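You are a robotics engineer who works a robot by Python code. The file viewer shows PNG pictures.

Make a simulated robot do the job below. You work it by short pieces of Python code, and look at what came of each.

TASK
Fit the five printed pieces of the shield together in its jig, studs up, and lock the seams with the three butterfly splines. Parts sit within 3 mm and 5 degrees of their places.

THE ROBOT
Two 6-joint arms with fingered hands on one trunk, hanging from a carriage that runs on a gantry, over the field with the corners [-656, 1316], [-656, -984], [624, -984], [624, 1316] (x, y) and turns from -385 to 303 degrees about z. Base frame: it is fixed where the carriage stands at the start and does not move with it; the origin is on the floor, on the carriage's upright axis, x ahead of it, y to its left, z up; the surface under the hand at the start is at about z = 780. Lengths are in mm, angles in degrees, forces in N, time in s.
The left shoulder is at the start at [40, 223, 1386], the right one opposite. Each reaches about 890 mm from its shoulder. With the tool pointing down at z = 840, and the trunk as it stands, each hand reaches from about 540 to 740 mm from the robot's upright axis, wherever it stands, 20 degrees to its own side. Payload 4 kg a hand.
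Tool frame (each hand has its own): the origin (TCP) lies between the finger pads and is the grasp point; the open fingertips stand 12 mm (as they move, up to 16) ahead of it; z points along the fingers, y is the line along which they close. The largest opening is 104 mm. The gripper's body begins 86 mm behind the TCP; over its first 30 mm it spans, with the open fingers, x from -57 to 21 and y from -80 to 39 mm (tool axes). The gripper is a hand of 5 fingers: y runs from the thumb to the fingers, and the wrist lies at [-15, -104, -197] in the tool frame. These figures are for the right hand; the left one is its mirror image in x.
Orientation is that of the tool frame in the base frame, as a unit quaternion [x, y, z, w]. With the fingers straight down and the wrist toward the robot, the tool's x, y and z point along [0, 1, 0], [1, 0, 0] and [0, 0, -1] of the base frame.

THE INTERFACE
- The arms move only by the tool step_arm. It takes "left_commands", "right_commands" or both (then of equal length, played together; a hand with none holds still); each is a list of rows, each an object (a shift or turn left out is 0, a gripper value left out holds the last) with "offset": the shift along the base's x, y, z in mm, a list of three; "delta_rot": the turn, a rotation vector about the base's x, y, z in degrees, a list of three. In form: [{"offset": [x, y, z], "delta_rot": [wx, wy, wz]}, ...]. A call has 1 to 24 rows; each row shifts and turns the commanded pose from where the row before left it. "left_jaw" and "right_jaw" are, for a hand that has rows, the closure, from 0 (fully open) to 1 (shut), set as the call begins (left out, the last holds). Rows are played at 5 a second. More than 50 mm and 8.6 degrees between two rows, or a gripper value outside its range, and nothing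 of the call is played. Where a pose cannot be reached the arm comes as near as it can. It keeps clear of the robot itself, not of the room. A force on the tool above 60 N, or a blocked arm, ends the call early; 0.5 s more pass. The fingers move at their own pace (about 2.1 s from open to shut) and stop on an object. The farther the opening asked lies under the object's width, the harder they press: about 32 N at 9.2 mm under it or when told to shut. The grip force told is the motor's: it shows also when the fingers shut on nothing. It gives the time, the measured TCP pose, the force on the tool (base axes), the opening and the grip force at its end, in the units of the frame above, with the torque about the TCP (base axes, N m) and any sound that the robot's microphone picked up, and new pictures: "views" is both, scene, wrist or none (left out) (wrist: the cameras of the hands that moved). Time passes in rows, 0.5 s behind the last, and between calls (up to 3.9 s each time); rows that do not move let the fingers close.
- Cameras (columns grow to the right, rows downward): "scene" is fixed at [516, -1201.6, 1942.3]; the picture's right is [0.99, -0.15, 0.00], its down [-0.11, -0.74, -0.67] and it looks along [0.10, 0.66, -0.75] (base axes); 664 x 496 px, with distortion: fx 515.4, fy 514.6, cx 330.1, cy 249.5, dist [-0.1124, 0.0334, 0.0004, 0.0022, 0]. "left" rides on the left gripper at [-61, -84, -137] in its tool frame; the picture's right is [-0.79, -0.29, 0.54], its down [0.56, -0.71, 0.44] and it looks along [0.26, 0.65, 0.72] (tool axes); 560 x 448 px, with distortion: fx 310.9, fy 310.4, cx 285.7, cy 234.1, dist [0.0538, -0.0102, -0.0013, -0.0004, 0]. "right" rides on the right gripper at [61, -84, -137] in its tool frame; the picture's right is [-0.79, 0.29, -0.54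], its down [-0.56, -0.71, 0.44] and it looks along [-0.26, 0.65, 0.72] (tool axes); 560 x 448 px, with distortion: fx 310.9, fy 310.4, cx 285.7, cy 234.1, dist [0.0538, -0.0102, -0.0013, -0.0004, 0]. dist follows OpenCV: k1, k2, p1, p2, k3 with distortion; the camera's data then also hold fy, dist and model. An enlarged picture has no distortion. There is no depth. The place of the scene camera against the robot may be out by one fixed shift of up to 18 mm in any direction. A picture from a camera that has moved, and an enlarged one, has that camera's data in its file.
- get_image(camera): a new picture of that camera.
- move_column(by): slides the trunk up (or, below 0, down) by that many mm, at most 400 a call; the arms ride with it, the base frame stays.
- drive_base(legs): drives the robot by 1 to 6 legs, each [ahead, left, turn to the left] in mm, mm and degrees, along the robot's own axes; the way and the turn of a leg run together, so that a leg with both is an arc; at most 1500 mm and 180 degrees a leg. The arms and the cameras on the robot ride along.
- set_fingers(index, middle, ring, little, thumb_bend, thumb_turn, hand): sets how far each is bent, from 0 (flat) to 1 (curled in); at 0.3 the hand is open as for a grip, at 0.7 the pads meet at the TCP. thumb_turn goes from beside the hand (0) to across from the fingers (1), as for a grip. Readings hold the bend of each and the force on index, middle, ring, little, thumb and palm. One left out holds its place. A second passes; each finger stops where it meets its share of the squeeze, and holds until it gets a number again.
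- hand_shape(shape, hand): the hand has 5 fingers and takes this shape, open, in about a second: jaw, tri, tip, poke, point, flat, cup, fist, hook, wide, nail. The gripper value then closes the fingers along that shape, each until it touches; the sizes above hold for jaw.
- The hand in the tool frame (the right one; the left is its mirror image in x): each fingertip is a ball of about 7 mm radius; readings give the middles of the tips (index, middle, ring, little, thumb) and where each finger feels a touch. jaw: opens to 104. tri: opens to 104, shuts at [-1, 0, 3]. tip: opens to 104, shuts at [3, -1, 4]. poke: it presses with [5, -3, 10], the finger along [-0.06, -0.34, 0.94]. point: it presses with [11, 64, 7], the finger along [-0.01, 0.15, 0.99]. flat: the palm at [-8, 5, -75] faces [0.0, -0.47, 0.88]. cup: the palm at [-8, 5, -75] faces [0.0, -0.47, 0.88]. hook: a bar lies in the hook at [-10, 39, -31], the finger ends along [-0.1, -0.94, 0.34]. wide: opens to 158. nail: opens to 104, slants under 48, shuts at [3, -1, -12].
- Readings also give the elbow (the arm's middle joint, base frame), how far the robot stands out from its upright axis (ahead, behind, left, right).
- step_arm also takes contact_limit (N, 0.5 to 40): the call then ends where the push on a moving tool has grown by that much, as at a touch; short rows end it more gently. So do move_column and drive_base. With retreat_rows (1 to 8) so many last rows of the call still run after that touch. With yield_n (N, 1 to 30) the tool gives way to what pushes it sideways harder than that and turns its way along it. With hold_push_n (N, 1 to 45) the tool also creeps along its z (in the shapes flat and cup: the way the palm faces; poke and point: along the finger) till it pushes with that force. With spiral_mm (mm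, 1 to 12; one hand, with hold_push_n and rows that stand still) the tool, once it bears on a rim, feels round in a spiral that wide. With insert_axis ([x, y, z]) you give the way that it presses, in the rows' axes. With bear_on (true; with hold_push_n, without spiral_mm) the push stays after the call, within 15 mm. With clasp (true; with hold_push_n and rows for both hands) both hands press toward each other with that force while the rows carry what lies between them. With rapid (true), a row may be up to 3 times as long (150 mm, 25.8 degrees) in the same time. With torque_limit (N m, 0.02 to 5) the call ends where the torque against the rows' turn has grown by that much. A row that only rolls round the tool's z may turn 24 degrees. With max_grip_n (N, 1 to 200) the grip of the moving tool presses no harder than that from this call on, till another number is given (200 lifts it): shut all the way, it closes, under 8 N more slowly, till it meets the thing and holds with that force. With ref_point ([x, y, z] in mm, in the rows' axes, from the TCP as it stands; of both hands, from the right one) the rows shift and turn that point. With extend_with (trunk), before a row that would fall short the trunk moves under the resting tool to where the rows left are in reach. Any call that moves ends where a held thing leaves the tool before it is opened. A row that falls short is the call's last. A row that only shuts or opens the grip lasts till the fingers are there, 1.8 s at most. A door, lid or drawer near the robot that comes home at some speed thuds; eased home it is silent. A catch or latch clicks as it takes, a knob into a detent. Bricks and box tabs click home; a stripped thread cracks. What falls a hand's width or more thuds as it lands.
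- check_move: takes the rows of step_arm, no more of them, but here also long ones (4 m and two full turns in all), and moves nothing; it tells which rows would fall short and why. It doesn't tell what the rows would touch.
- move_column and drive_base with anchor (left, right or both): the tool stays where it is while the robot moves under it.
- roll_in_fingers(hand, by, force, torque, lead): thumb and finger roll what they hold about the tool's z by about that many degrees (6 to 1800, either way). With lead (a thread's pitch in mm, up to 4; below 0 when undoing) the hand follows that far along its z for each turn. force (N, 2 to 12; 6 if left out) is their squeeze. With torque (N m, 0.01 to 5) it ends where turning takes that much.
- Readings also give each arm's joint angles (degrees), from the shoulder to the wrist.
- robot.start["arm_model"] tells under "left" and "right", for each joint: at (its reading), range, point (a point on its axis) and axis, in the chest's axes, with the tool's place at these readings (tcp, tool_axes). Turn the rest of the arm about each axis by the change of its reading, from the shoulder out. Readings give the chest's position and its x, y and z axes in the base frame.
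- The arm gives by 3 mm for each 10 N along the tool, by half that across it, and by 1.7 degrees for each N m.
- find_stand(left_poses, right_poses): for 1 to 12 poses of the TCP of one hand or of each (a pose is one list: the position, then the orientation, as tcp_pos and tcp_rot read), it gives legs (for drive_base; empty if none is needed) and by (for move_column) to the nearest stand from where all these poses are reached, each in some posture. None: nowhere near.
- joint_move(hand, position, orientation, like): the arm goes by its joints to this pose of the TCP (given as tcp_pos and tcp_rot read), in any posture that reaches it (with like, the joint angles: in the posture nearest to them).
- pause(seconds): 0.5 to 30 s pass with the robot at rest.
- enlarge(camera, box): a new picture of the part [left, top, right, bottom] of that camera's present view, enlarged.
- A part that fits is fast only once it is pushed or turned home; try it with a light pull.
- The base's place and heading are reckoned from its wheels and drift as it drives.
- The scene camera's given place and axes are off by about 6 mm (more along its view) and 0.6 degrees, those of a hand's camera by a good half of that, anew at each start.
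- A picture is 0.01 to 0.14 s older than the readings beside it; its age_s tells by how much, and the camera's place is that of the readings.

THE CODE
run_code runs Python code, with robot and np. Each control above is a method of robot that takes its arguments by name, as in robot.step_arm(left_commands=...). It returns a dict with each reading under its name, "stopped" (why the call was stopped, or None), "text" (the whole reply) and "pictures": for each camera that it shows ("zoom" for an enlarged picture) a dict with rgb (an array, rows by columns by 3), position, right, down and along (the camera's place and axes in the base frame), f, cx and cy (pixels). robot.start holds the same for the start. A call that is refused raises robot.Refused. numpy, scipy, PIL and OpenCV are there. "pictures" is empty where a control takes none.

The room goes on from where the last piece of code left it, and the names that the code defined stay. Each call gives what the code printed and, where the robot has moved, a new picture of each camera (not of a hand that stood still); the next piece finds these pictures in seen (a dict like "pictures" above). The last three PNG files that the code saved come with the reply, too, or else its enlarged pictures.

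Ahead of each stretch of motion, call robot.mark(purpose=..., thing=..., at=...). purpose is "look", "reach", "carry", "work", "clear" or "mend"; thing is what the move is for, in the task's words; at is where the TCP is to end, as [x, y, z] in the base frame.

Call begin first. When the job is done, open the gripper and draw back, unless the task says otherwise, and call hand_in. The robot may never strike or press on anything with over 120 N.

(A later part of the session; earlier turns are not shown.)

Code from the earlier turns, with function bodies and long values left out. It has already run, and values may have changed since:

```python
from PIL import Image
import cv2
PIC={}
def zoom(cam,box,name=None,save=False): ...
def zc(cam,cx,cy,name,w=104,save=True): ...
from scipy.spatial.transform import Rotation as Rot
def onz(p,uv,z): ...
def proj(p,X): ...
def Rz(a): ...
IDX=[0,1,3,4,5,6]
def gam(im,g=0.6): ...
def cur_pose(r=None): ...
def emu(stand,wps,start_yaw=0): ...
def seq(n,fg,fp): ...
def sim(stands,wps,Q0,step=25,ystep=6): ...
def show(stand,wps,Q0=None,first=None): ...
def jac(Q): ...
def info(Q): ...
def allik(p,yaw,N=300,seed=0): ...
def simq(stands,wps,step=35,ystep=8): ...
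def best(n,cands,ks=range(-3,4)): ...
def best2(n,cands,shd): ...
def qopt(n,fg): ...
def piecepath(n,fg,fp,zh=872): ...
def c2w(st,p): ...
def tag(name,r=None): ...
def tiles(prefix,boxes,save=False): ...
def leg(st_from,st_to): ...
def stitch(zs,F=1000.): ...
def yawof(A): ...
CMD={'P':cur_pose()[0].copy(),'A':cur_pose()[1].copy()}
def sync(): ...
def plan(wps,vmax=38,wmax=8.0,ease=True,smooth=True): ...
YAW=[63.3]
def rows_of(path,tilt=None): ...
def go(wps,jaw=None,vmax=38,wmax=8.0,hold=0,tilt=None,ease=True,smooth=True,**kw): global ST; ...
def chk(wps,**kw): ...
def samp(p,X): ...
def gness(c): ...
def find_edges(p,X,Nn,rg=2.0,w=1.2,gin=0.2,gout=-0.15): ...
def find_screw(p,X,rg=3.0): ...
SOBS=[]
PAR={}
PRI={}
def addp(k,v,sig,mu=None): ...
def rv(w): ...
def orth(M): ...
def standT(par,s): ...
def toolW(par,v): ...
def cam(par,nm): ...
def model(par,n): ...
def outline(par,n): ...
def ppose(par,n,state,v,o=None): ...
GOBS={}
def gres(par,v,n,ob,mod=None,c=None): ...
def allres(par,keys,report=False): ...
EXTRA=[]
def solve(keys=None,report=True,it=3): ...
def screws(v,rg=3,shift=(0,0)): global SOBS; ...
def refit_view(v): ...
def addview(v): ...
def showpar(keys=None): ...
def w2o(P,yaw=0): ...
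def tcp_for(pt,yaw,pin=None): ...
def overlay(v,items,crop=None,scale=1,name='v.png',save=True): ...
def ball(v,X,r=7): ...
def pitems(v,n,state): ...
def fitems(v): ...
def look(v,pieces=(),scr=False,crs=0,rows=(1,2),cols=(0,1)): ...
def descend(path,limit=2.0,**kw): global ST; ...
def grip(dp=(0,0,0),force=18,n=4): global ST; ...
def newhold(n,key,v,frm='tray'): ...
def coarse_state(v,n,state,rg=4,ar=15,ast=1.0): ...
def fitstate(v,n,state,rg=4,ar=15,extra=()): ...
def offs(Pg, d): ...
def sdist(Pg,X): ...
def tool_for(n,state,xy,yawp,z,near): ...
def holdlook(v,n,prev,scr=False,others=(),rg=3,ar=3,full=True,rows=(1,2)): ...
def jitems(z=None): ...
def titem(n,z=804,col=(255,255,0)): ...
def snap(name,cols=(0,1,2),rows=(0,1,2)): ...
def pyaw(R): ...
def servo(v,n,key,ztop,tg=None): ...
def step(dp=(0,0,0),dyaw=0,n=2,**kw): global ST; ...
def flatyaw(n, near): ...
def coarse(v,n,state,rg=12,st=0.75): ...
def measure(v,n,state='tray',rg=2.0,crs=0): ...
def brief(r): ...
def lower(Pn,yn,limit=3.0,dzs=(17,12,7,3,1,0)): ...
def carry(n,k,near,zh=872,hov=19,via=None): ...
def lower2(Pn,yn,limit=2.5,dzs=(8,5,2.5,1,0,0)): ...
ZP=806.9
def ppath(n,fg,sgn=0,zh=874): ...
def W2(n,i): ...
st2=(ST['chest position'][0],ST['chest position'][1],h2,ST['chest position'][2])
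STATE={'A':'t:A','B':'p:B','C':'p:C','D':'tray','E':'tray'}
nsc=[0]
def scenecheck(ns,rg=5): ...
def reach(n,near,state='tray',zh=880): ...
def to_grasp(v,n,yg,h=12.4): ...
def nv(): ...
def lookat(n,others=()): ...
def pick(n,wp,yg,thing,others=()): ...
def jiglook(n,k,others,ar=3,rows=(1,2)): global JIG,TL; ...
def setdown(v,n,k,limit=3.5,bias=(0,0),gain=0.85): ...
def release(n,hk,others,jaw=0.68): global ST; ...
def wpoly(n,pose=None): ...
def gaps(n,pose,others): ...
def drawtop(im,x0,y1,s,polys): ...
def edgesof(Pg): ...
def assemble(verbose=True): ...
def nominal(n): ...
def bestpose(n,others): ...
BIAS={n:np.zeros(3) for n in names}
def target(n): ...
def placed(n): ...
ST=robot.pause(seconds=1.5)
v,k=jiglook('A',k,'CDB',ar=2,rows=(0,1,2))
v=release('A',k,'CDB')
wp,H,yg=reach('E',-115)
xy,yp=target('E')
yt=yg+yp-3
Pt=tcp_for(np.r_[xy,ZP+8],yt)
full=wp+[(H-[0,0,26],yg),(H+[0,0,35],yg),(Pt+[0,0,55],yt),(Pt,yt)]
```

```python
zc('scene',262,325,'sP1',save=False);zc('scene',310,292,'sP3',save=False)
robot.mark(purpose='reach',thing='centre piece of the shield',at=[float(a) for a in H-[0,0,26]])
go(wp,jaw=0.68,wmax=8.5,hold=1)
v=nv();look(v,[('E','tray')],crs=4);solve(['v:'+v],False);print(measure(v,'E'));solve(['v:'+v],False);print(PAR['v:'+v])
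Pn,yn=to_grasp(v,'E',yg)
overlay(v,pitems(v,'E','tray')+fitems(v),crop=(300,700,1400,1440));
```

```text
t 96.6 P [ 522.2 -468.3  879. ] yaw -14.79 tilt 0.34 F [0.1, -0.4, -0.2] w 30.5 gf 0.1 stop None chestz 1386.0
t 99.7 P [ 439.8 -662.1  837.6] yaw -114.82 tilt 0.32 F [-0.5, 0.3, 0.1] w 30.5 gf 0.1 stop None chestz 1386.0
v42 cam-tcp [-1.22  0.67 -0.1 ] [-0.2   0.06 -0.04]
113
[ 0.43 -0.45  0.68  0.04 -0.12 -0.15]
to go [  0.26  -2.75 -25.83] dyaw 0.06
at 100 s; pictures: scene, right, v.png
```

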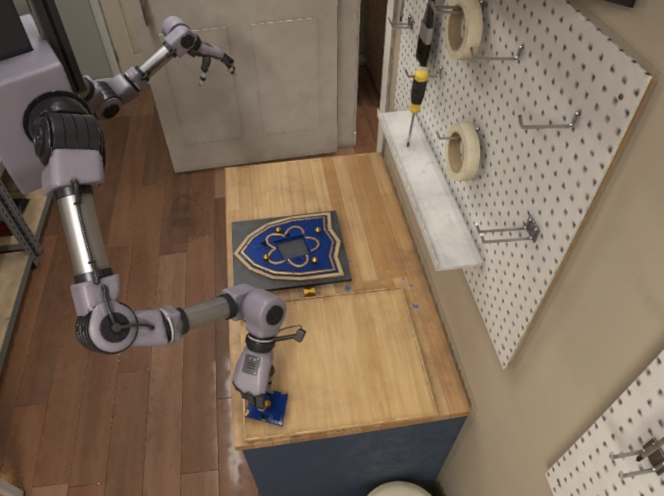

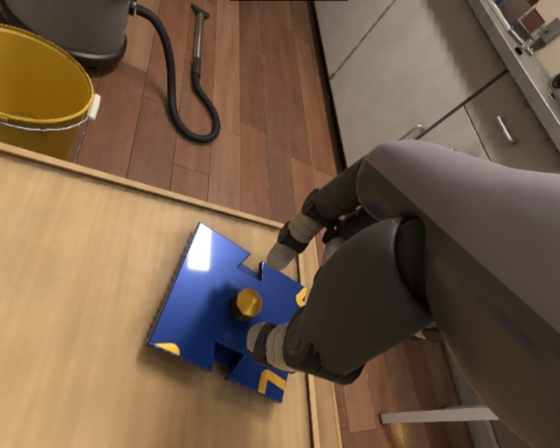

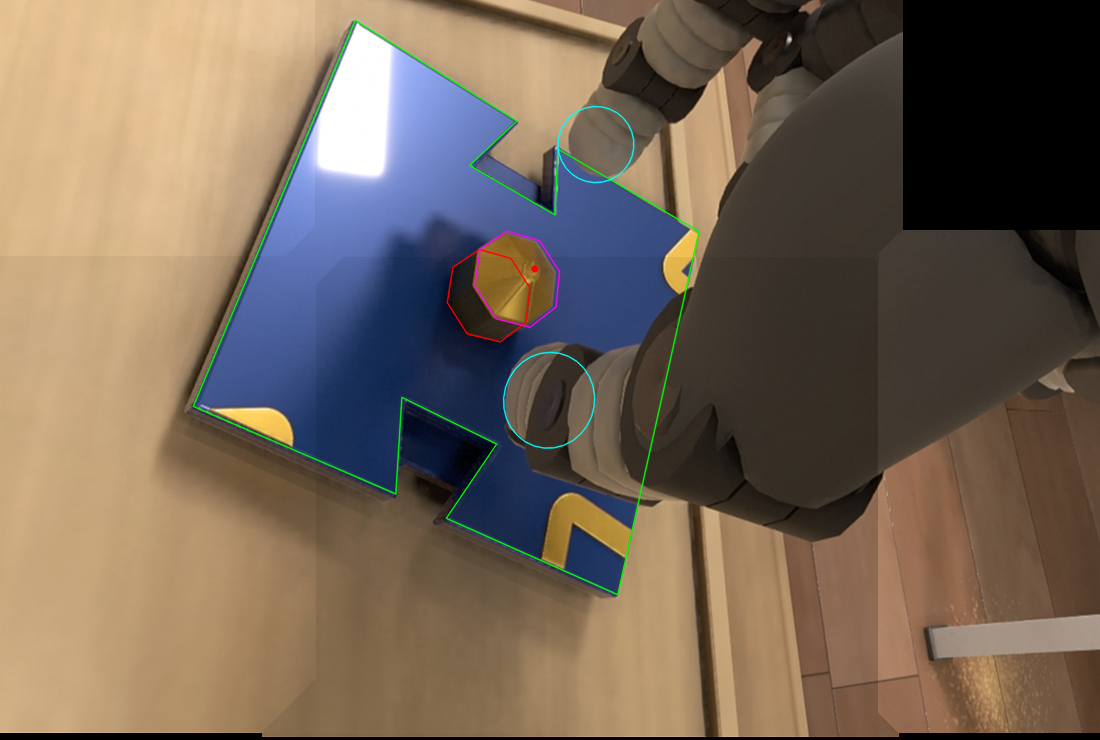

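```python
def jigscene(ns,use=True):
    nm='sy%d'%nsc[0];nsc[0]+=1
    zc('scene',287,248,nm,w=112,save=False);PIC[nm]['fl']=PIC[nm]['rgb'].astype(np.float32)
    for n in ns:
        t,R=ppose(PAR,n,STATE[n],None)
        addp('tmp',np.r_[t,0,0,pyaw(R)],[5,5,.01,.01,.01,5]);k_=measure(nm,n,'tmp',crs=3)
        if k_:
            solve(['tmp'],False);k_=measure(nm,n,'tmp');solve(['tmp'],False);e=gres(PAR,nm,n,GOBS[(nm,n)]);xy,yp=nominal(n)
            print(n,'scene: shift',(PAR['tmp'][:2]-t[:2]).round(2),'turn %.2f'%(PAR['tmp'][5]-pyaw(R)),k_,'edges rms %.2f'%np.sqrt((e**2).mean()),'| off nominal',(PAR['tmp'][:2]-xy).round(2),'%.2f'%((PAR['tmp'][5]-yp+180)%360-180))
            if use: GOBS[(nm,n)]['state']=STATE[n]
            else: GOBS.pop((nm,n))
        else: print(n,'NOT FOUND')
        PAR.pop('tmp');PRI.pop('tmp')
    return nm
nm=jigscene('ABCD')
Pn[:2]=CMD['P'][:2]+.8*(Pn-CMD['P'])[:2];Pn[2]-=0.2
lower(Pn,yn)
v=lookat('E');Pn,yn=to_grasp(v,'E',yg,12.1);d=Pn-CMD['P']
assert np.abs(d).max()<2.5
grip(0.7*d,force=14);v=nv();look(v);k='h:E'+v[1:];newhold('E',k,v,'tray');print(PAR[k]);PRI[k][1][3:5]=1;PRI[k][1][2]=1;fitstate(v,'E',k,3,14)
overlay(v,pitems(v,'E',k)+fitems(v),crop=(300,700,1400,1440));
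```

```text
A scene: shift [-0.    0.05] turn -0.00 357 edges rms 0.09 | off nominal [-0.75 -0.22] -0.26
B scene: shift [ 0.04 -0.02] turn -0.04 392 edges rms 0.24 | off nominal [-0.51 -0.25] -0.02
C scene: shift [0.14 0.13] turn -0.08 327 edges rms 0.12 | off nominal [-0.35 -0.01] -0.36
D scene: shift [-0.04  0.11] turn 0.19 301 edges rms 0.16 | off nominal [-0.58  0.16] -0.34
t 101.3 P [ 440.4 -664.6  813.1] yaw -114.82 tilt 0.26 F [0.1, 0.0, -0.7] w 30.5 gf 0.1 stop None chestz 1386.0
v43 cam-tcp [ 0.59 -0.   -0.07] [-0.15 -0.05 -0.03]
v43 [np.int64(71)] rms 0.03 view [ 0.25 -0.74  0.05 -0.02 -0.04 -0.14]
to go [-1.06  0.38 -1.02] dyaw 0.05
t 102.8 P [ 439.3 -666.1  812.2] yaw -114.82 tilt 0.26 F [0.9, -0.4, 0.5] w 11.6 gf 14.3 stop None chestz 1386.0
[13.7, 0.0, 0.1, 0.0, 13.8, 0.0] [6.4, 10.1, 4.2] [-1.9, -14.2, 1.8]
v44 cam-tcp [-0.36  0.35 -1.89] [-0.07 -0.02 -0.01]
[ -2.19   3.33 -11.25   0.     0.   114.84]
coarse h:E44 (np.float64(71.68676065197478), np.float64(7.0), array([-3.,  1.,  0.]))
h:E44 [ -1.88   0.71 -11.08  -0.62   0.72 121.26] 85 rms 0.04
at 103 s; pictures: scene, right, v.png
```

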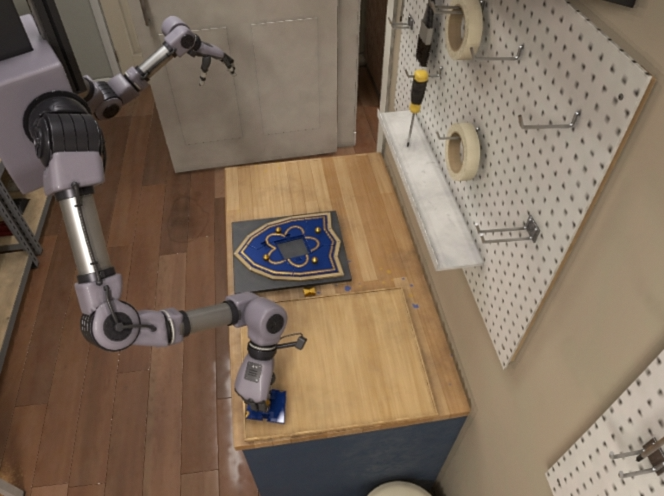

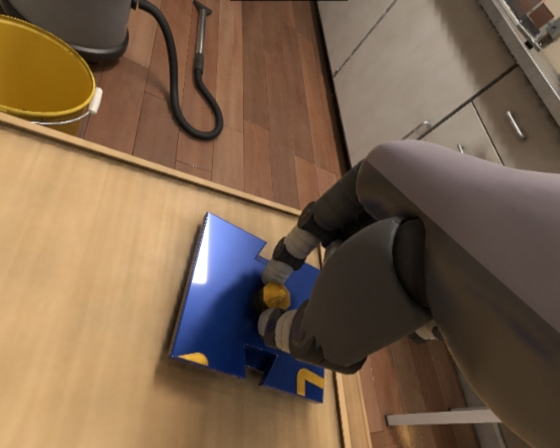

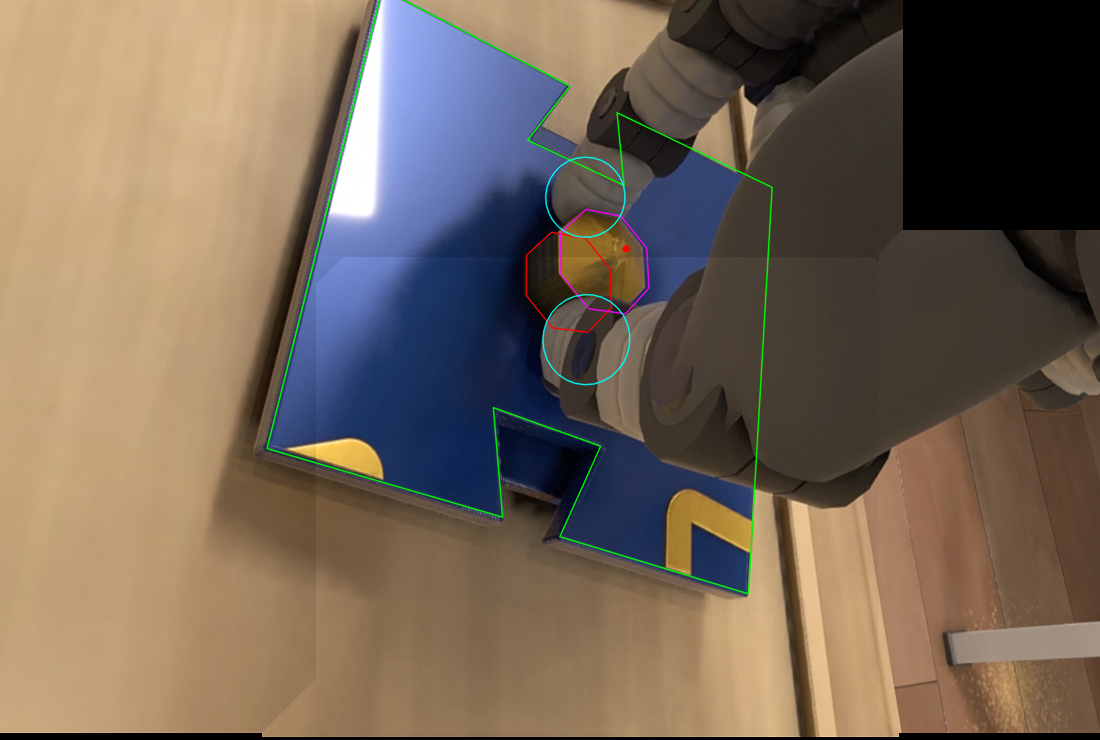

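```python
solve(report=False,it=2);JIG,TL=assemble(False);BIAS['E']=bestpose('E','ABCD')
PAR['h:tmp']=PAR[k]+[0,1.5,0,0,0,-4]
wp,Pt,yt=carry('E','h:tmp',92,hov=18);PAR.pop('h:tmp');print(Pt,yt);chk(wp,wmax=8.5)
def holdlook(v,n,prev,scr=False,others=(),rg=3,ar=3,full=True,rows=(1,2)):
    look(v,others,scr=scr,rows=rows);key='h:%s%s'%(n,v[1:]);addp(key,PAR[prev],[5,5,5,5,5,10])
    if n=='E': PRI[key][1][2:5]=[1,.7,.7];PRI[key][0][3:5]=0
    fitstate(v,n,key,rg,ar)
    return key
robot.mark(purpose='carry',thing='centre piece of the shield',at=[float(a) for a in Pt])
go(wp,wmax=8.5,hold=1)
v,k=jiglook('E',k,'ABCD',ar=12,rows=(0,1,2));Pn,yn=servo(v,'E',k,ZP+8)
```

```text
E bias [-0.51  0.02 -0.24] gap changes [-0.05 -0.01 -0.21  0.13 -0.07 -0.14  0.03 -0.23]
[ 557.69 -184.51  817.83] 93.97705234318914
28 rows
every row is in reach
t 106.3 P [ 502.5 -407.   877.2] yaw -2.76 tilt 0.46 F [0.5, -0.7, -1.1] w 10.7 gf 13.8 stop None chestz 1386.0
t 109.4 P [ 556.4 -183.6  837. ] yaw 93.90 tilt 0.36 F [0.0, -0.5, -0.2] w 11.0 gf 13.9 stop None chestz 1386.0
v45 cam-tcp [-0.19 -1.4  -0.75] [0.03 0.08 0.1 ]
[(2, [0.2, -0.2]), (3, [0.3, -0.2]), (10, [0.0, -0.1])]
coarse h:E45 (np.float64(68.10698778556613), np.float64(-6.0), array([-1.,  0.,  0.]))
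h:E45 [ -2.09   1.73 -10.57  -0.55   0.57 115.1 ] 85 rms 0.05
[2, 3, 10] {'E': (85, 0.05), 'A': (74, 0.12), 'B': (291, 0.2), 'C': (199, 0.13), 'D': (91, 0.53)} [-0.17  0.06  0.01  0.05  0.1   0.  ]
E off by [-1.1  -0.01] yaw -2.14 z 826.1 normal [-0.8   0.57]
at 109 s; pictures: scene, right, v.png
```

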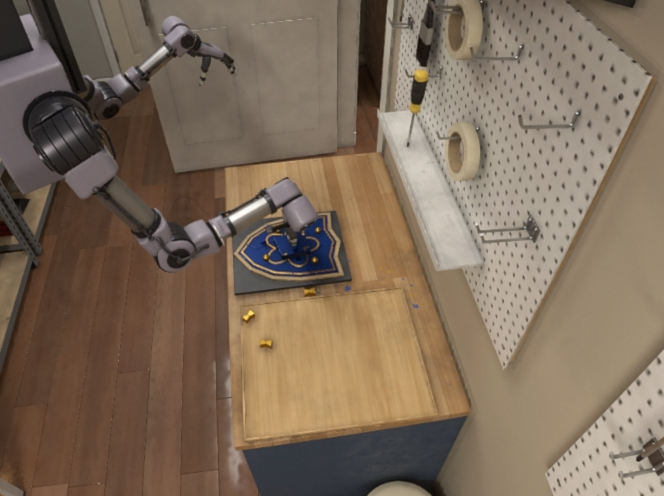

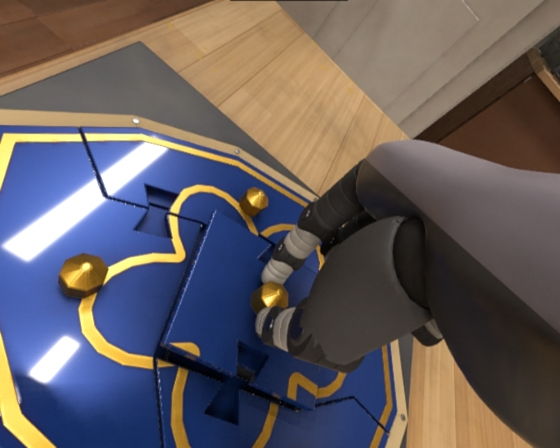

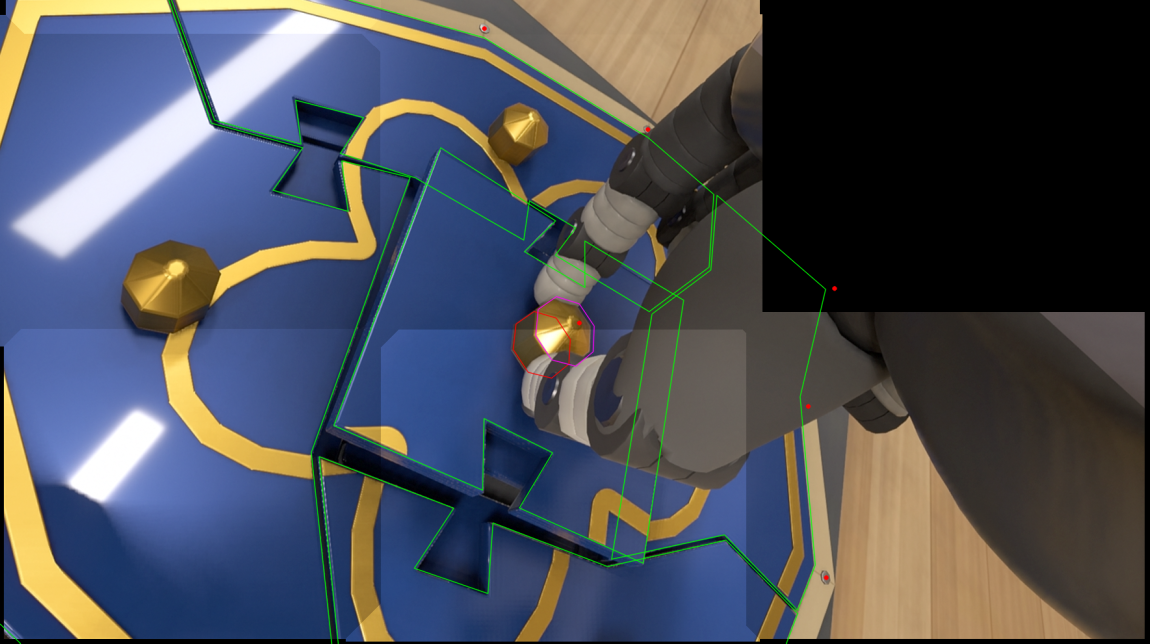

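```python
def occl(v,n,k,others):
    c=cam(PAR,v);t,R=ppose(PAR,n,k,v);O=outline(PAR,n)@R.T+t
    hull=cv2.convexHull(np.vstack([proj(c,O),proj(c,O-[0,0,12])]).astype(np.float32))
    for m in others:
        ob=GOBS.get((v,m))
        if ob is None: continue
        keep=np.array([cv2.pointPolygonTest(hull,(float(a),float(b)),True)<-12 for a,b in ob['uv']])
        if keep.sum()<12: GOBS.pop((v,m))
        else: ob['i']=ob['i'][keep];ob['uv']=ob['uv'][keep]
def jiglook(n,k,others,ar=3,rows=(0,1,2)):
    v=nv();k=holdlook(v,n,k,scr=True,others=[(m,STATE[m]) for m in others],rows=rows,ar=ar,full=False)
    occl(v,n,k,others);solve(['v:'+v],False);screws(v,2)
    for m in others: measure(v,m,STATE[m],1.2)
    occl(v,n,k,others);solve(['v:'+v,k],False)
    print([s[1] for s in SOBS if s[0]==v],{m:(len(GOBS[(v,m)]['i']),round(float(np.sqrt((gres(PAR,v,m,GOBS[(v,m)])**2).mean())),2)) for m in (n,*others) if (v,m) in GOBS},PAR['v:'+v])
    it=pitems(v,n,k)+jitems()
    for m in others: it+=[(pitems(v,m,STATE[m])[0][0],(255,120,0),True)]
    overlay(v,it,crop=(350,550,1350,1440),scale=1)
    return v,k
occl(v,'E',k,'ABCD');solve(['v:'+v,k],False)
Pn,yn=servo(v,'E',k,ZP+8.5);Pn[:2]=CMD['P'][:2]+.8*(Pn-CMD['P'])[:2]
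lower2(Pn,yn)
v,k=jiglook('E',k,'ABCD',ar=6);Pn,yn=servo(v,'E',k,ZP)
```

```text
E off by [-1.1 -0. ] yaw -2.14 z 826.1 normal [-0.8   0.57]
t 110.8 P [ 557.3 -183.4  825.8] yaw 96.19 tilt 0.36 F [-1.5, 0.3, -0.8] w 11.0 gf 13.8 stop None chestz 1386.0
v46 cam-tcp [0.53 0.75 0.01] [0.17 0.03 0.06]
[(2, [-0.1, 0.1]), (3, [-0.0, 0.0]), (10, [-0.3, 0.0])]
coarse h:E46 (np.float64(70.04610983444485), np.float64(0.0), array([0., 0., 0.]))
h:E46 [ -2.21   1.97 -10.16  -0.59   0.75 114.67] 85 rms 0.06
[2, 3, 10] {'E': (85, 0.06), 'A': (64, 0.11), 'B': (276, 0.12), 'C': (188, 0.12), 'D': (98, 0.16)} [ 0.15 -0.09  0.01 -0.    0.1   0.01]
E off by [0.35 0.92] yaw -0.30 z 815.6 normal [-0.9  0.7]
at 111 s; pictures: scene, right, v.png
```

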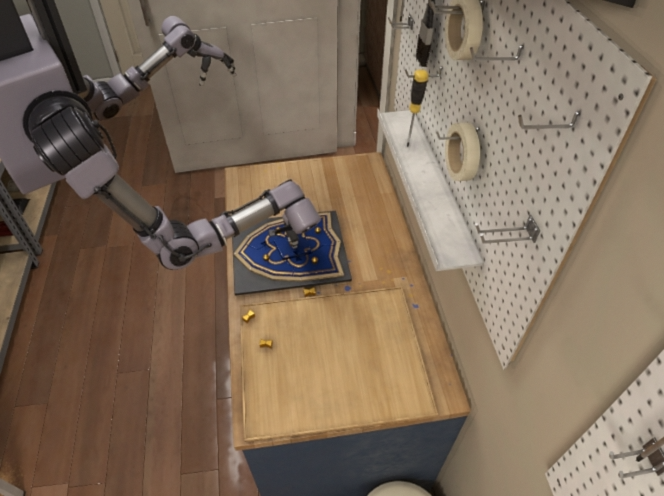

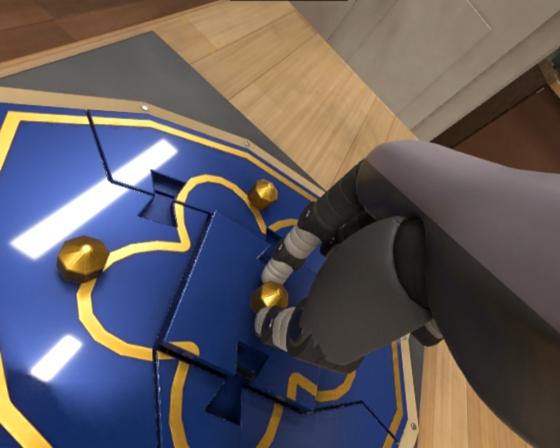

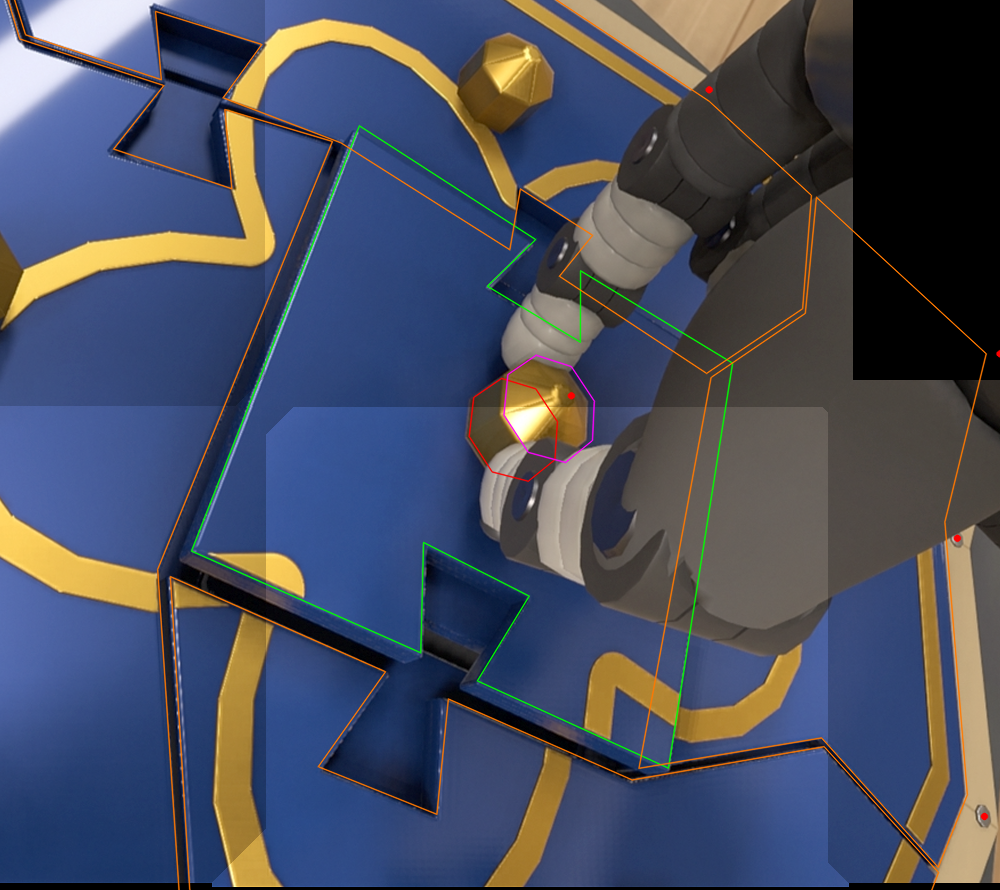

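```python
def crops(v,pts,r=45,s=4,items=None,name='v.png',cols=4,g=.6):
    c=cam(PAR,v);im=PIC[v]['rgb'];out=[]
    for p in pts:
        u=proj(c,p)[0] if len(p)==3 else np.array(p);x0,y0=int(u[0])-r,int(u[1])-r
        t=cv2.resize(gam(im[y0:y0+2*r,x0:x0+2*r],g),None,fx=s,fy=s,interpolation=cv2.INTER_CUBIC)
        for X,col,closed in (items or []):
            uv=(proj(c,X)-[x0,y0]+.5)*s-.5
            for q in uv:
                if 0<q[0]<t.shape[1] and 0<q[1]<t.shape[0]: cv2.circle(t,(int(round(q[0])),int(round(q[1]))),2,col,-1)
        cv2.putText(t,'%d,%d'%(x0,y0),(3,14),cv2.FONT_HERSHEY_SIMPLEX,.5,(255,255,255));out.append(t)
    while len(out)%cols: out.append(out[0]*0)
    I=np.vstack([np.hstack(out[i:i+cols]) for i in range(0,len(out),cols)])
    if name: Image.fromarray(I).save(name)
    return I
def dense(P_,st=2.):
    o=[]
    for a,b in zip(P_,np.roll(P_,-1,0)):
        n=max(1,int(np.linalg.norm(b-a)/st));o+=[a+(b-a)*i/n for i in range(n)]
    return np.array(o)
I=[]
for vv,ss in (('v43','tray'),('v46',k)):
    t,R=ppose(PAR,'E',ss,vv);O=outline(PAR,'E')@R.T+t;it=[(dense(x[0]),x[1],True) for x in pitems(vv,'E',ss)]
    I.append(crops(vv,[O[6],O[5],O[0],t+[0,0,13]],r=55,s=4,items=it,name=None))
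Image.fromarray(np.vstack(I)).save('v.png')
```

```text
at 111 s; pictures: v.png
```

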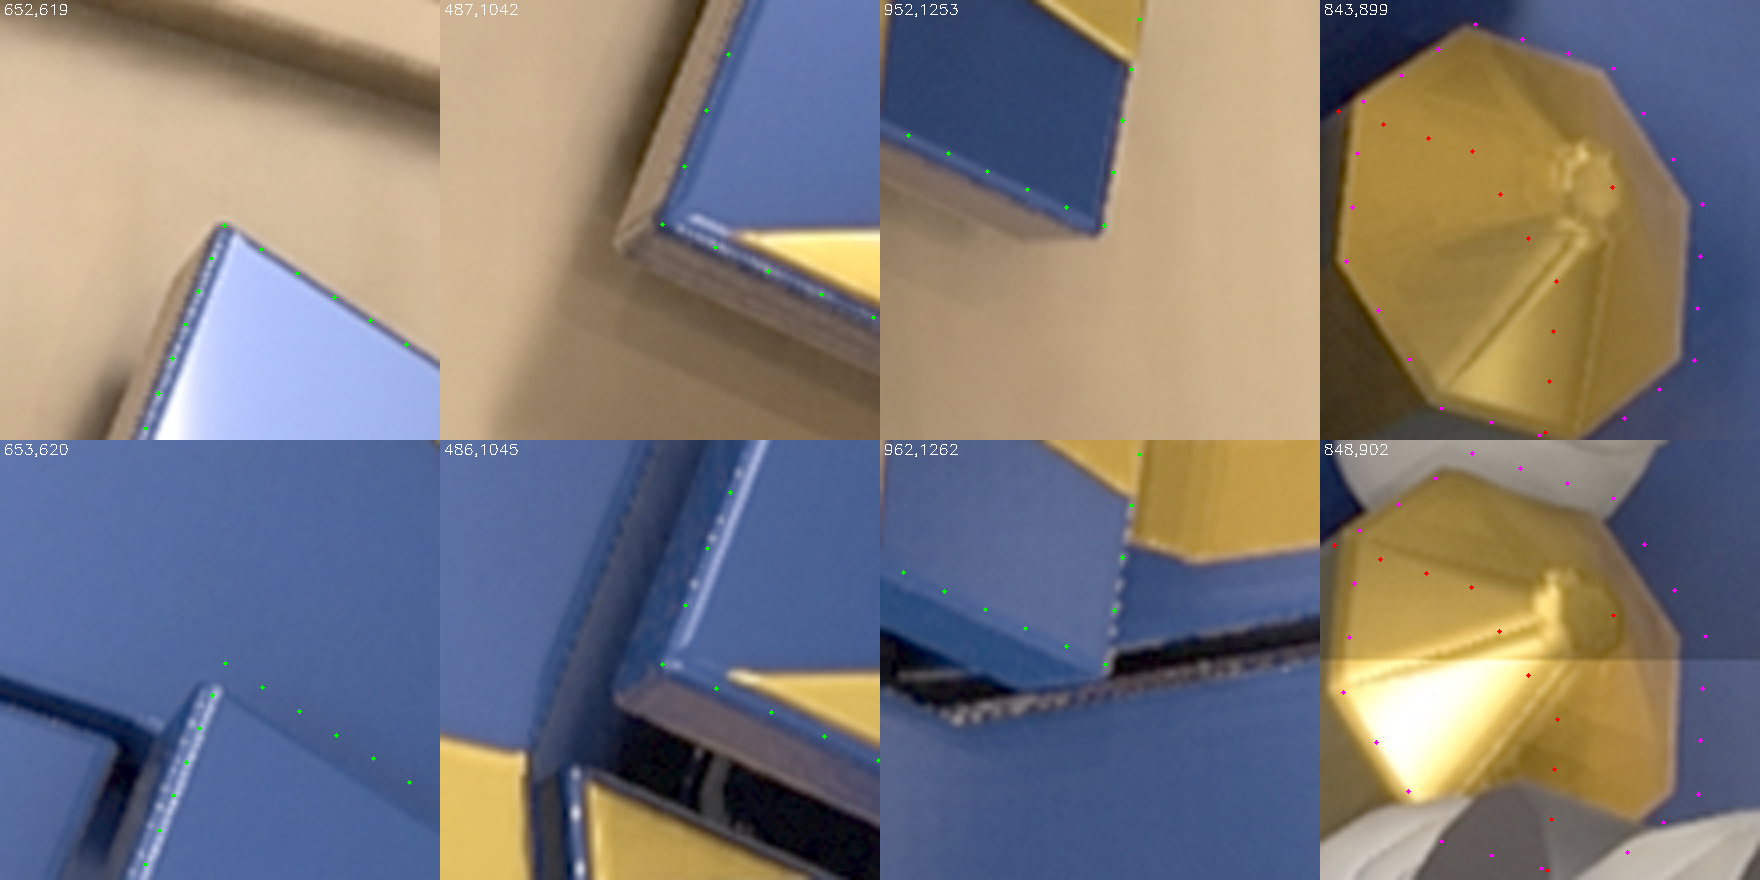

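```python
def cuv(x0,y0,px,py,s=4): return np.array([x0+(px+.5)/s-.5,y0+(py+.5)/s-.5])
t43=ppose(PAR,'E','tray','v43')[0];c43=cam(PAR,'v43')
LP=np.array([onz(c43,cuv(652,619,224,223),t43[2])[0]-t43,onz(c43,cuv(843,899,272,188),t43[2]+18.4)[0]-t43]);print(LP,outline(PAR,'E')[6])
def addpts(v,key,L,uvs,sig=1.0):
    def f(par):
        t,R=ppose(par,'E',key,v);return (proj(cam(par,v),L@R.T+t)-np.array(uvs)).ravel()/sig
    EXTRA.append(f);return f
PRI[k][1][2:5]=[3,3,3]
f=addpts('v46',k,LP,[cuv(653,620,208,245),cuv(848,902,270,172)])
solve([k],False);print(PAR[k],f(PAR),np.sqrt((gres(PAR,'v46','E',GOBS[('v46','E')])**2).mean()))
Pn,yn=servo(v,'E',k,ZP)
```

```text
[[ 30.35 -54.51   0.  ]
 [  0.99   0.16  18.4 ]] [ 30.34 -54.37   0.  ]
[ -2.19   1.92 -11.12  -0.76   2.18 114.67] [ 0.27 -0.58 -1.71  0.17] 0.04703673885417035
E off by [0.4  0.95] yaw -0.31 z 814.7 normal [-1.22  2.1 ]
at 111 s; pictures: none, as the robot has not moved
```

```python
def level_move(v,n,k,ztop,gain=.8,tg=None):
    t,R=ppose(PAR,n,k,v);xy,yp=target(n) if tg is None else tg;P,A=toolW(PAR,v)
    dR=Rz(yp)@R.T;tn=np.r_[t[:2]+gain*(xy-t[:2]),ztop];Pn=tn+dR@(P-t)
    return Pn-P,Rot.from_matrix(dR).as_rotvec(degrees=True)
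def relrows(rows,**kw):
    global ST
    ST=robot.step_arm(right_commands=[dict(offset=[float(a) for a in o],delta_rot=[float(a) for a in w]) for o,w in rows],**kw);brief(ST)
    for o,w in rows: CMD['P']=CMD['P']+np.array(o,float);CMD['A']=rv(w)@CMD['A'];YAW[0]+=w[2]
    if ST['stopped']: CMD['P'][2]=cur_pose()[0][2]
    return ST['stopped']
Z3=np.zeros(3)
d,w=level_move(v,'E',k,ZP+7.6);print(d,w)
relrows([(d/2,w/2),(d/2,w/2),(Z3,Z3)],contact_limit=2.5)
kp=k;v=nv();look(v,[(m,STATE[m]) for m in 'ABCD'],scr=True,rows=(0,1,2));k='h:E'+v[1:];addp(k,PAR[kp],[5,5,1,.7,.7,10])
fitstate(v,'E',k,2,2);occl(v,'E',k,'ABCD');solve(['v:'+v],False)
for m in 'ABCD': measure(v,m,STATE[m],1.2)
occl(v,'E',k,'ABCD');solve(['v:'+v,k],False);servo(v,'E',k,ZP)
def ecrops(v,k):
    t,R=ppose(PAR,'E',k,v);O=outline(PAR,'E')@R.T+t;it=[(dense(x[0]),x[1],True) for x in pitems(v,'E',k)]
    crops(v,[O[6],O[5],O[0],t+[0,0,13]],r=55,s=4,items=it)
ecrops(v,k)
```

```text
[-0.09 -1.16 -0.14] [2.09 1.23 0.3 ]
t 111.8 P [ 556.8 -184.8  825.5] yaw 96.29 tilt 2.36 F [-0.5, -0.1, 0.3] w 11.0 gf 13.8 stop None chestz 1386.0
v47 cam-tcp [-0.84  0.8  -0.06] [-0.04  0.04 -0.09]
[(2, [-1.0, -0.2]), (3, [-1.0, -0.3]), (10, [-0.9, -0.6])]
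coarse h:E47 (np.float64(70.98962293562477), np.float64(0.0), array([0., 0., 0.]))
h:E47 [ -2.15   1.88 -11.27  -1.01   2.19 114.59] 85 rms 0.04
E off by [-0.33  0.84] yaw -0.37 z 813.8 normal [-0.18 -0.04]
at 112 s; pictures: scene, v.png
```

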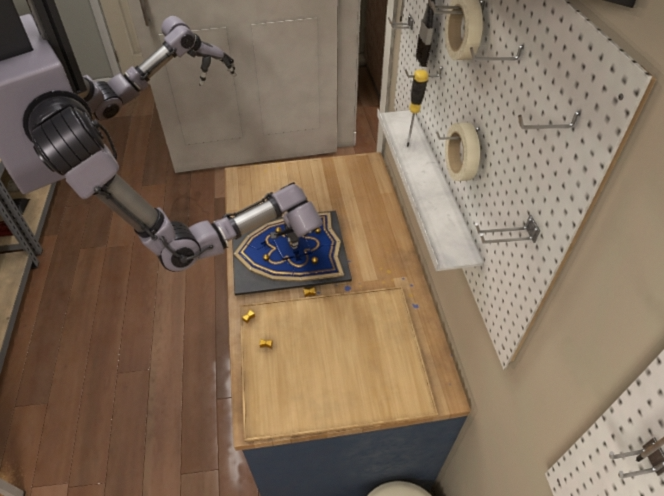

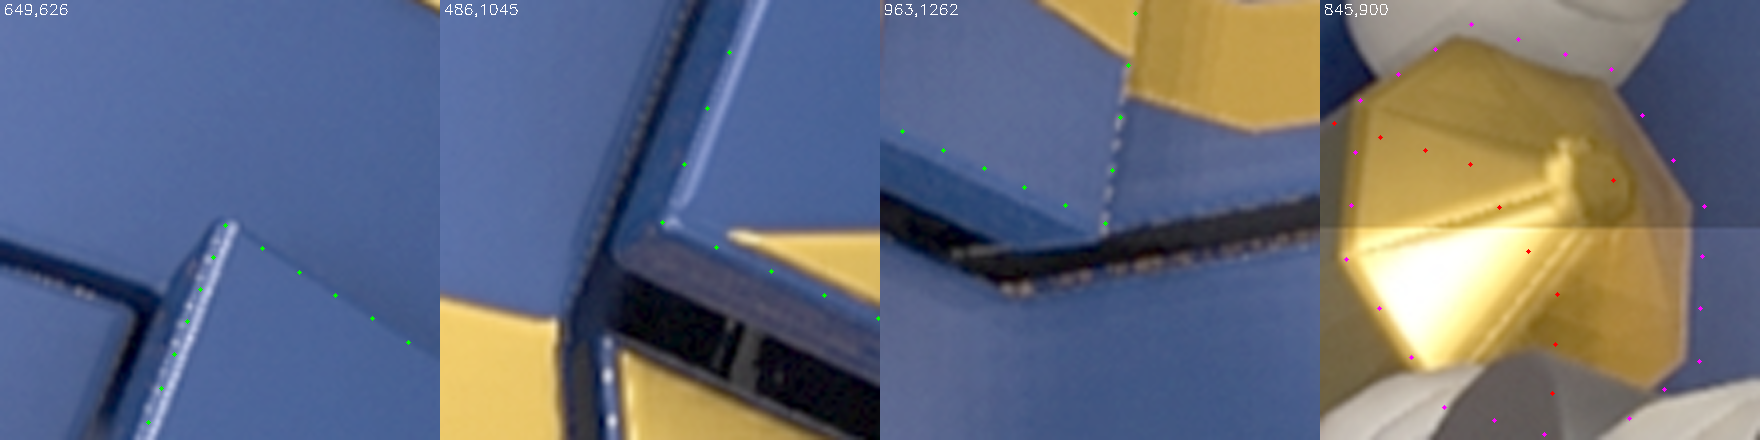

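```python
def elook(kp,ar=2):
    v=nv();look(v,[(m,STATE[m]) for m in 'ABCD'],scr=True,rows=(0,1,2));k='h:E'+v[1:];addp(k,PAR[kp],[5,5,1,1,1,10])
    fitstate(v,'E',k,2,ar);occl(v,'E',k,'ABCD');solve(['v:'+v],False)
    for m in 'ABCD': measure(v,m,STATE[m],1.2)
    occl(v,'E',k,'ABCD');solve(['v:'+v,k],False);servo(v,'E',k,ZP);ecrops(v,k)
    return v,k
relrows([([0.15,-0.95,0],[0,0,.3]),(Z3,Z3),([0,-0.15,-1.2],Z3),([0,-0.1,-1.2],Z3)],contact_limit=2.5)
v,k=elook(k)
```

```text
t 112.9 P [ 557.  -185.6  823.4] yaw 96.75 tilt 2.26 F [-0.9, -1.5, 0.3] w 11.0 gf 14.0 stop None chestz 1386.0
v48 cam-tcp [-1.3   1.18  0.3 ] [ 0.06  0.08 -0.07]
[(2, [-0.8, 0.2]), (3, [-0.7, 0.2]), (10, [-1.1, 0.1]), (11, [-1.1, 0.1])]
coarse h:E48 (np.float64(71.28421529860758), np.float64(0.0), array([0., 0., 0.]))
h:E48 [ -2.07   1.73 -11.47  -1.39   2.26 114.5 ] 85 rms 0.04
E off by [-0.31 -0.58] yaw 0.02 z 812.0 normal [-0.57  0.01]
at 113 s; pictures: scene, v.png
```

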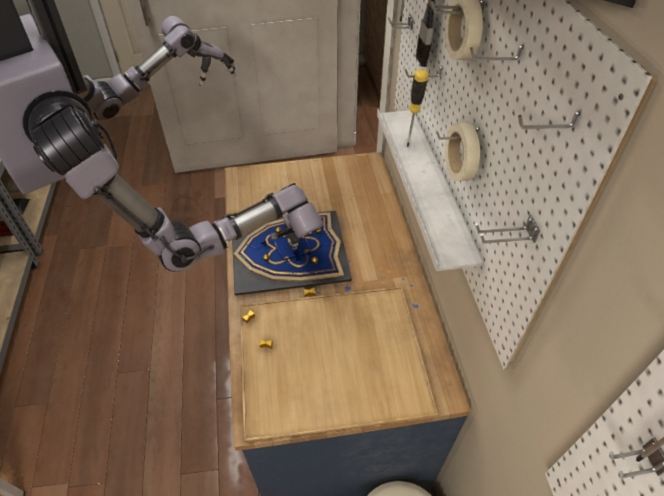

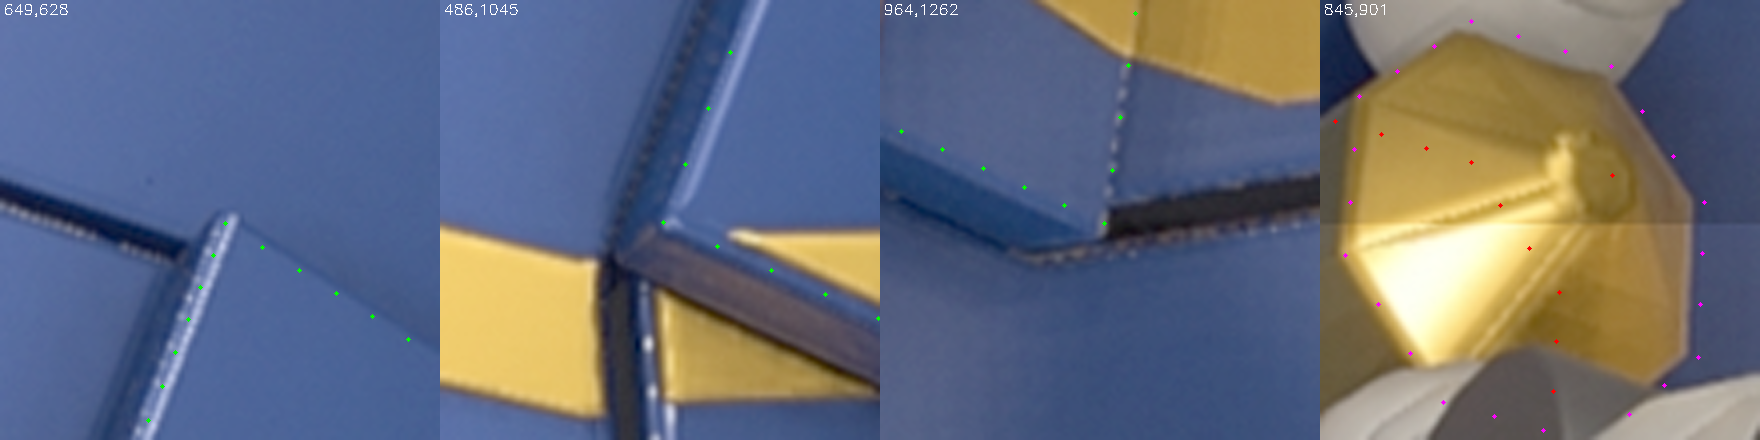

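```python
relrows([([0.2,0.2,-1],Z3)]+[([0,0,-1],Z3)]*8,contact_limit=4)
v,k=elook(k)
overlay(v,[],crop=(350,450,1350,1440),name='w.png');
```

```text
t 114.4 P [ 558.3 -185.2  820.2] yaw 96.75 tilt 2.15 F [-0.3, -0.8, 0.9] w 11.2 gf 14.1 stop stopped in row 5 (right hand): the force on the tool changed by as much as was asked; the commanded pose now lies on the row's line, as far along as the tool got chestz 1386.0
v49 cam-tcp [-1.67  1.23  0.47] [0.06 0.03 0.06]
[(2, [-0.7, -0.2]), (3, [-0.4, -0.2]), (10, [-1.5, 0.1])]
coarse h:E49 (np.float64(78.55351428024632), np.float64(-1.0), array([1., 2., 0.]))
h:E49 [ -1.51   1.63 -11.05  -1.99   4.1  113.43] 85 rms 0.05
E off by [0.77 0.16] yaw -1.01 z 809.8 normal [-1.36  1.95]
at 114 s; pictures: scene, v.png, w.png
```

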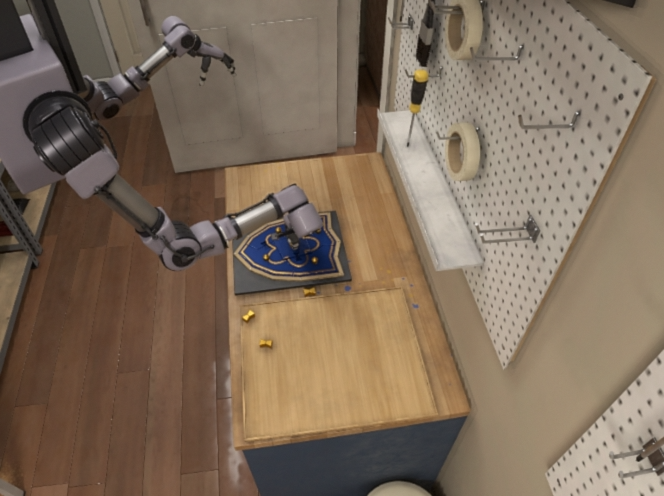

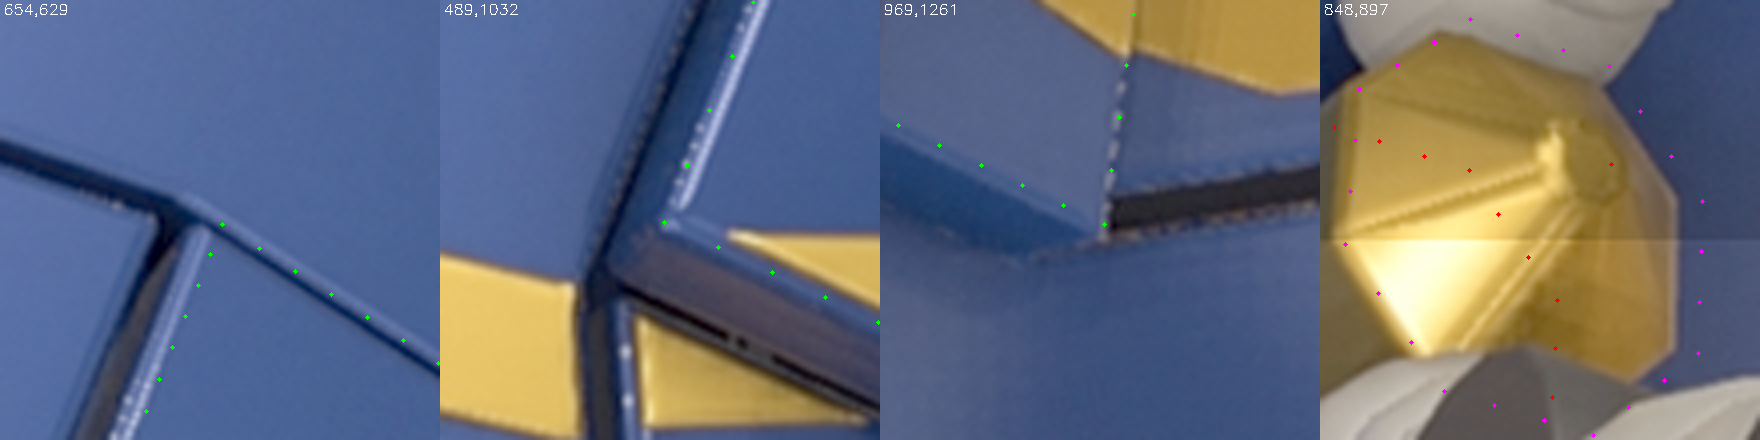

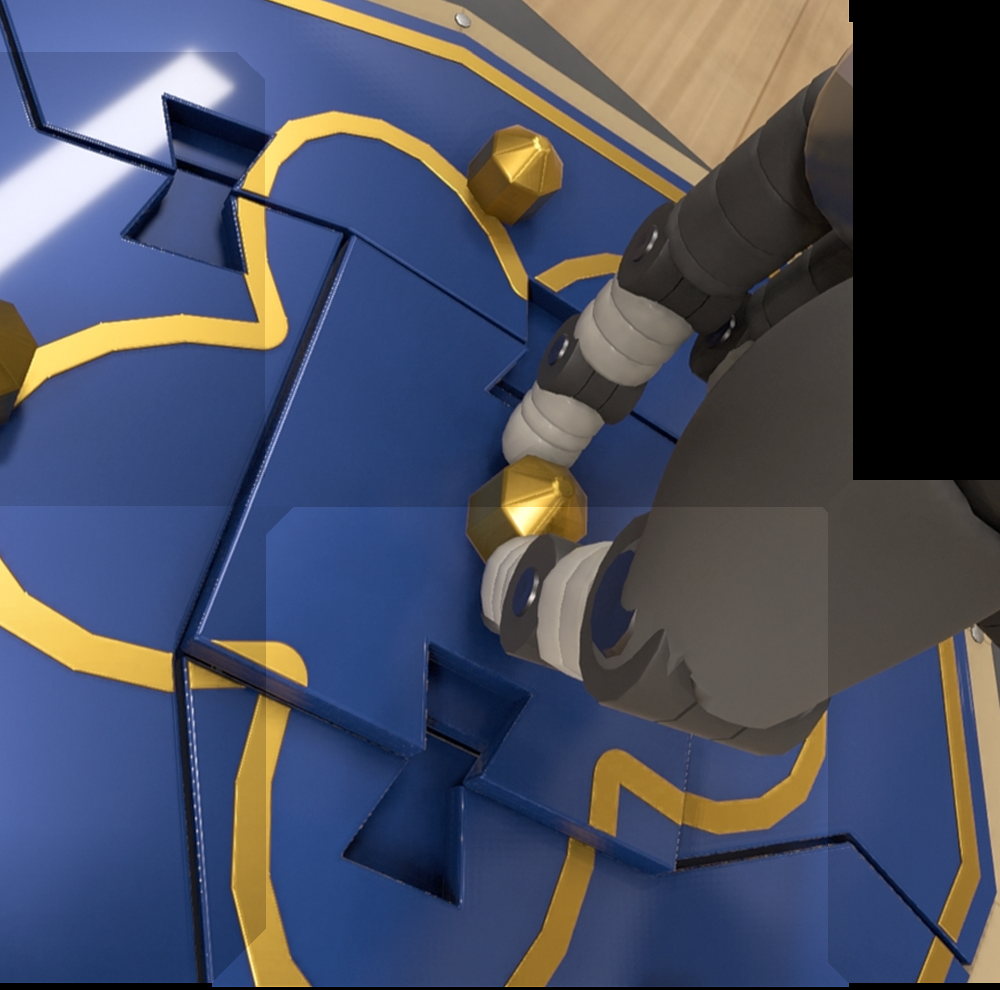

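```python
PRI[k][1][2:5]=[3,4,4]
f=addpts('v49',k,LP,[cuv(654,629,203,222),cuv(848,897,270,162)])
solve([k],False);print(PAR[k],f(PAR),np.sqrt((gres(PAR,'v49','E',GOBS[('v49','E')])**2).mean()))
servo(v,'E',k,ZP)
t,R=ppose(PAR,'E',k,v);O=outline(PAR,'E')@R.T+t;print(O[[6,5,0,11]])
print(gaps('E',(t[:2]-6*R[:2,2],pyaw(R)),'ABCD'))
for m in 'ABCD':
    e=gres(PAR,v,m,GOBS[(v,m)]);print(m,len(e),np.sqrt((e**2).mean()).round(2))
a=zoom('right',[255,360,335,424],'z1');b=zoom('right',[150,315,230,379],'z2')
Image.fromarray(np.hstack([gam(b['rgb']),gam(a['rgb'])])).resize((1680,668)).save('v.png')
```

```text
[ -1.85   2.1  -10.9   -1.29   5.28 113.72] [ 0.3   0.08 -0.37 -0.67] 0.043780356852338095
E off by [ 0.34 -0.23] yaw -0.72 z 810.0 normal [-0.8  3.2]
[[ 502.28 -155.09  807.49]
 [ 522.57 -232.13  812.08]
 [ 605.28 -219.31  812.51]
 [ 592.39 -142.3   808.03]]
{'AE': [0.8, -0.3], 'EB': [0.9, 2.2], 'EC': [1.3, 2.3], 'ED': [0.9, 1.5]}
A 67 0.13
B 276 0.14
C 205 0.12
D 107 0.14
at 114 s; pictures: v.png
```

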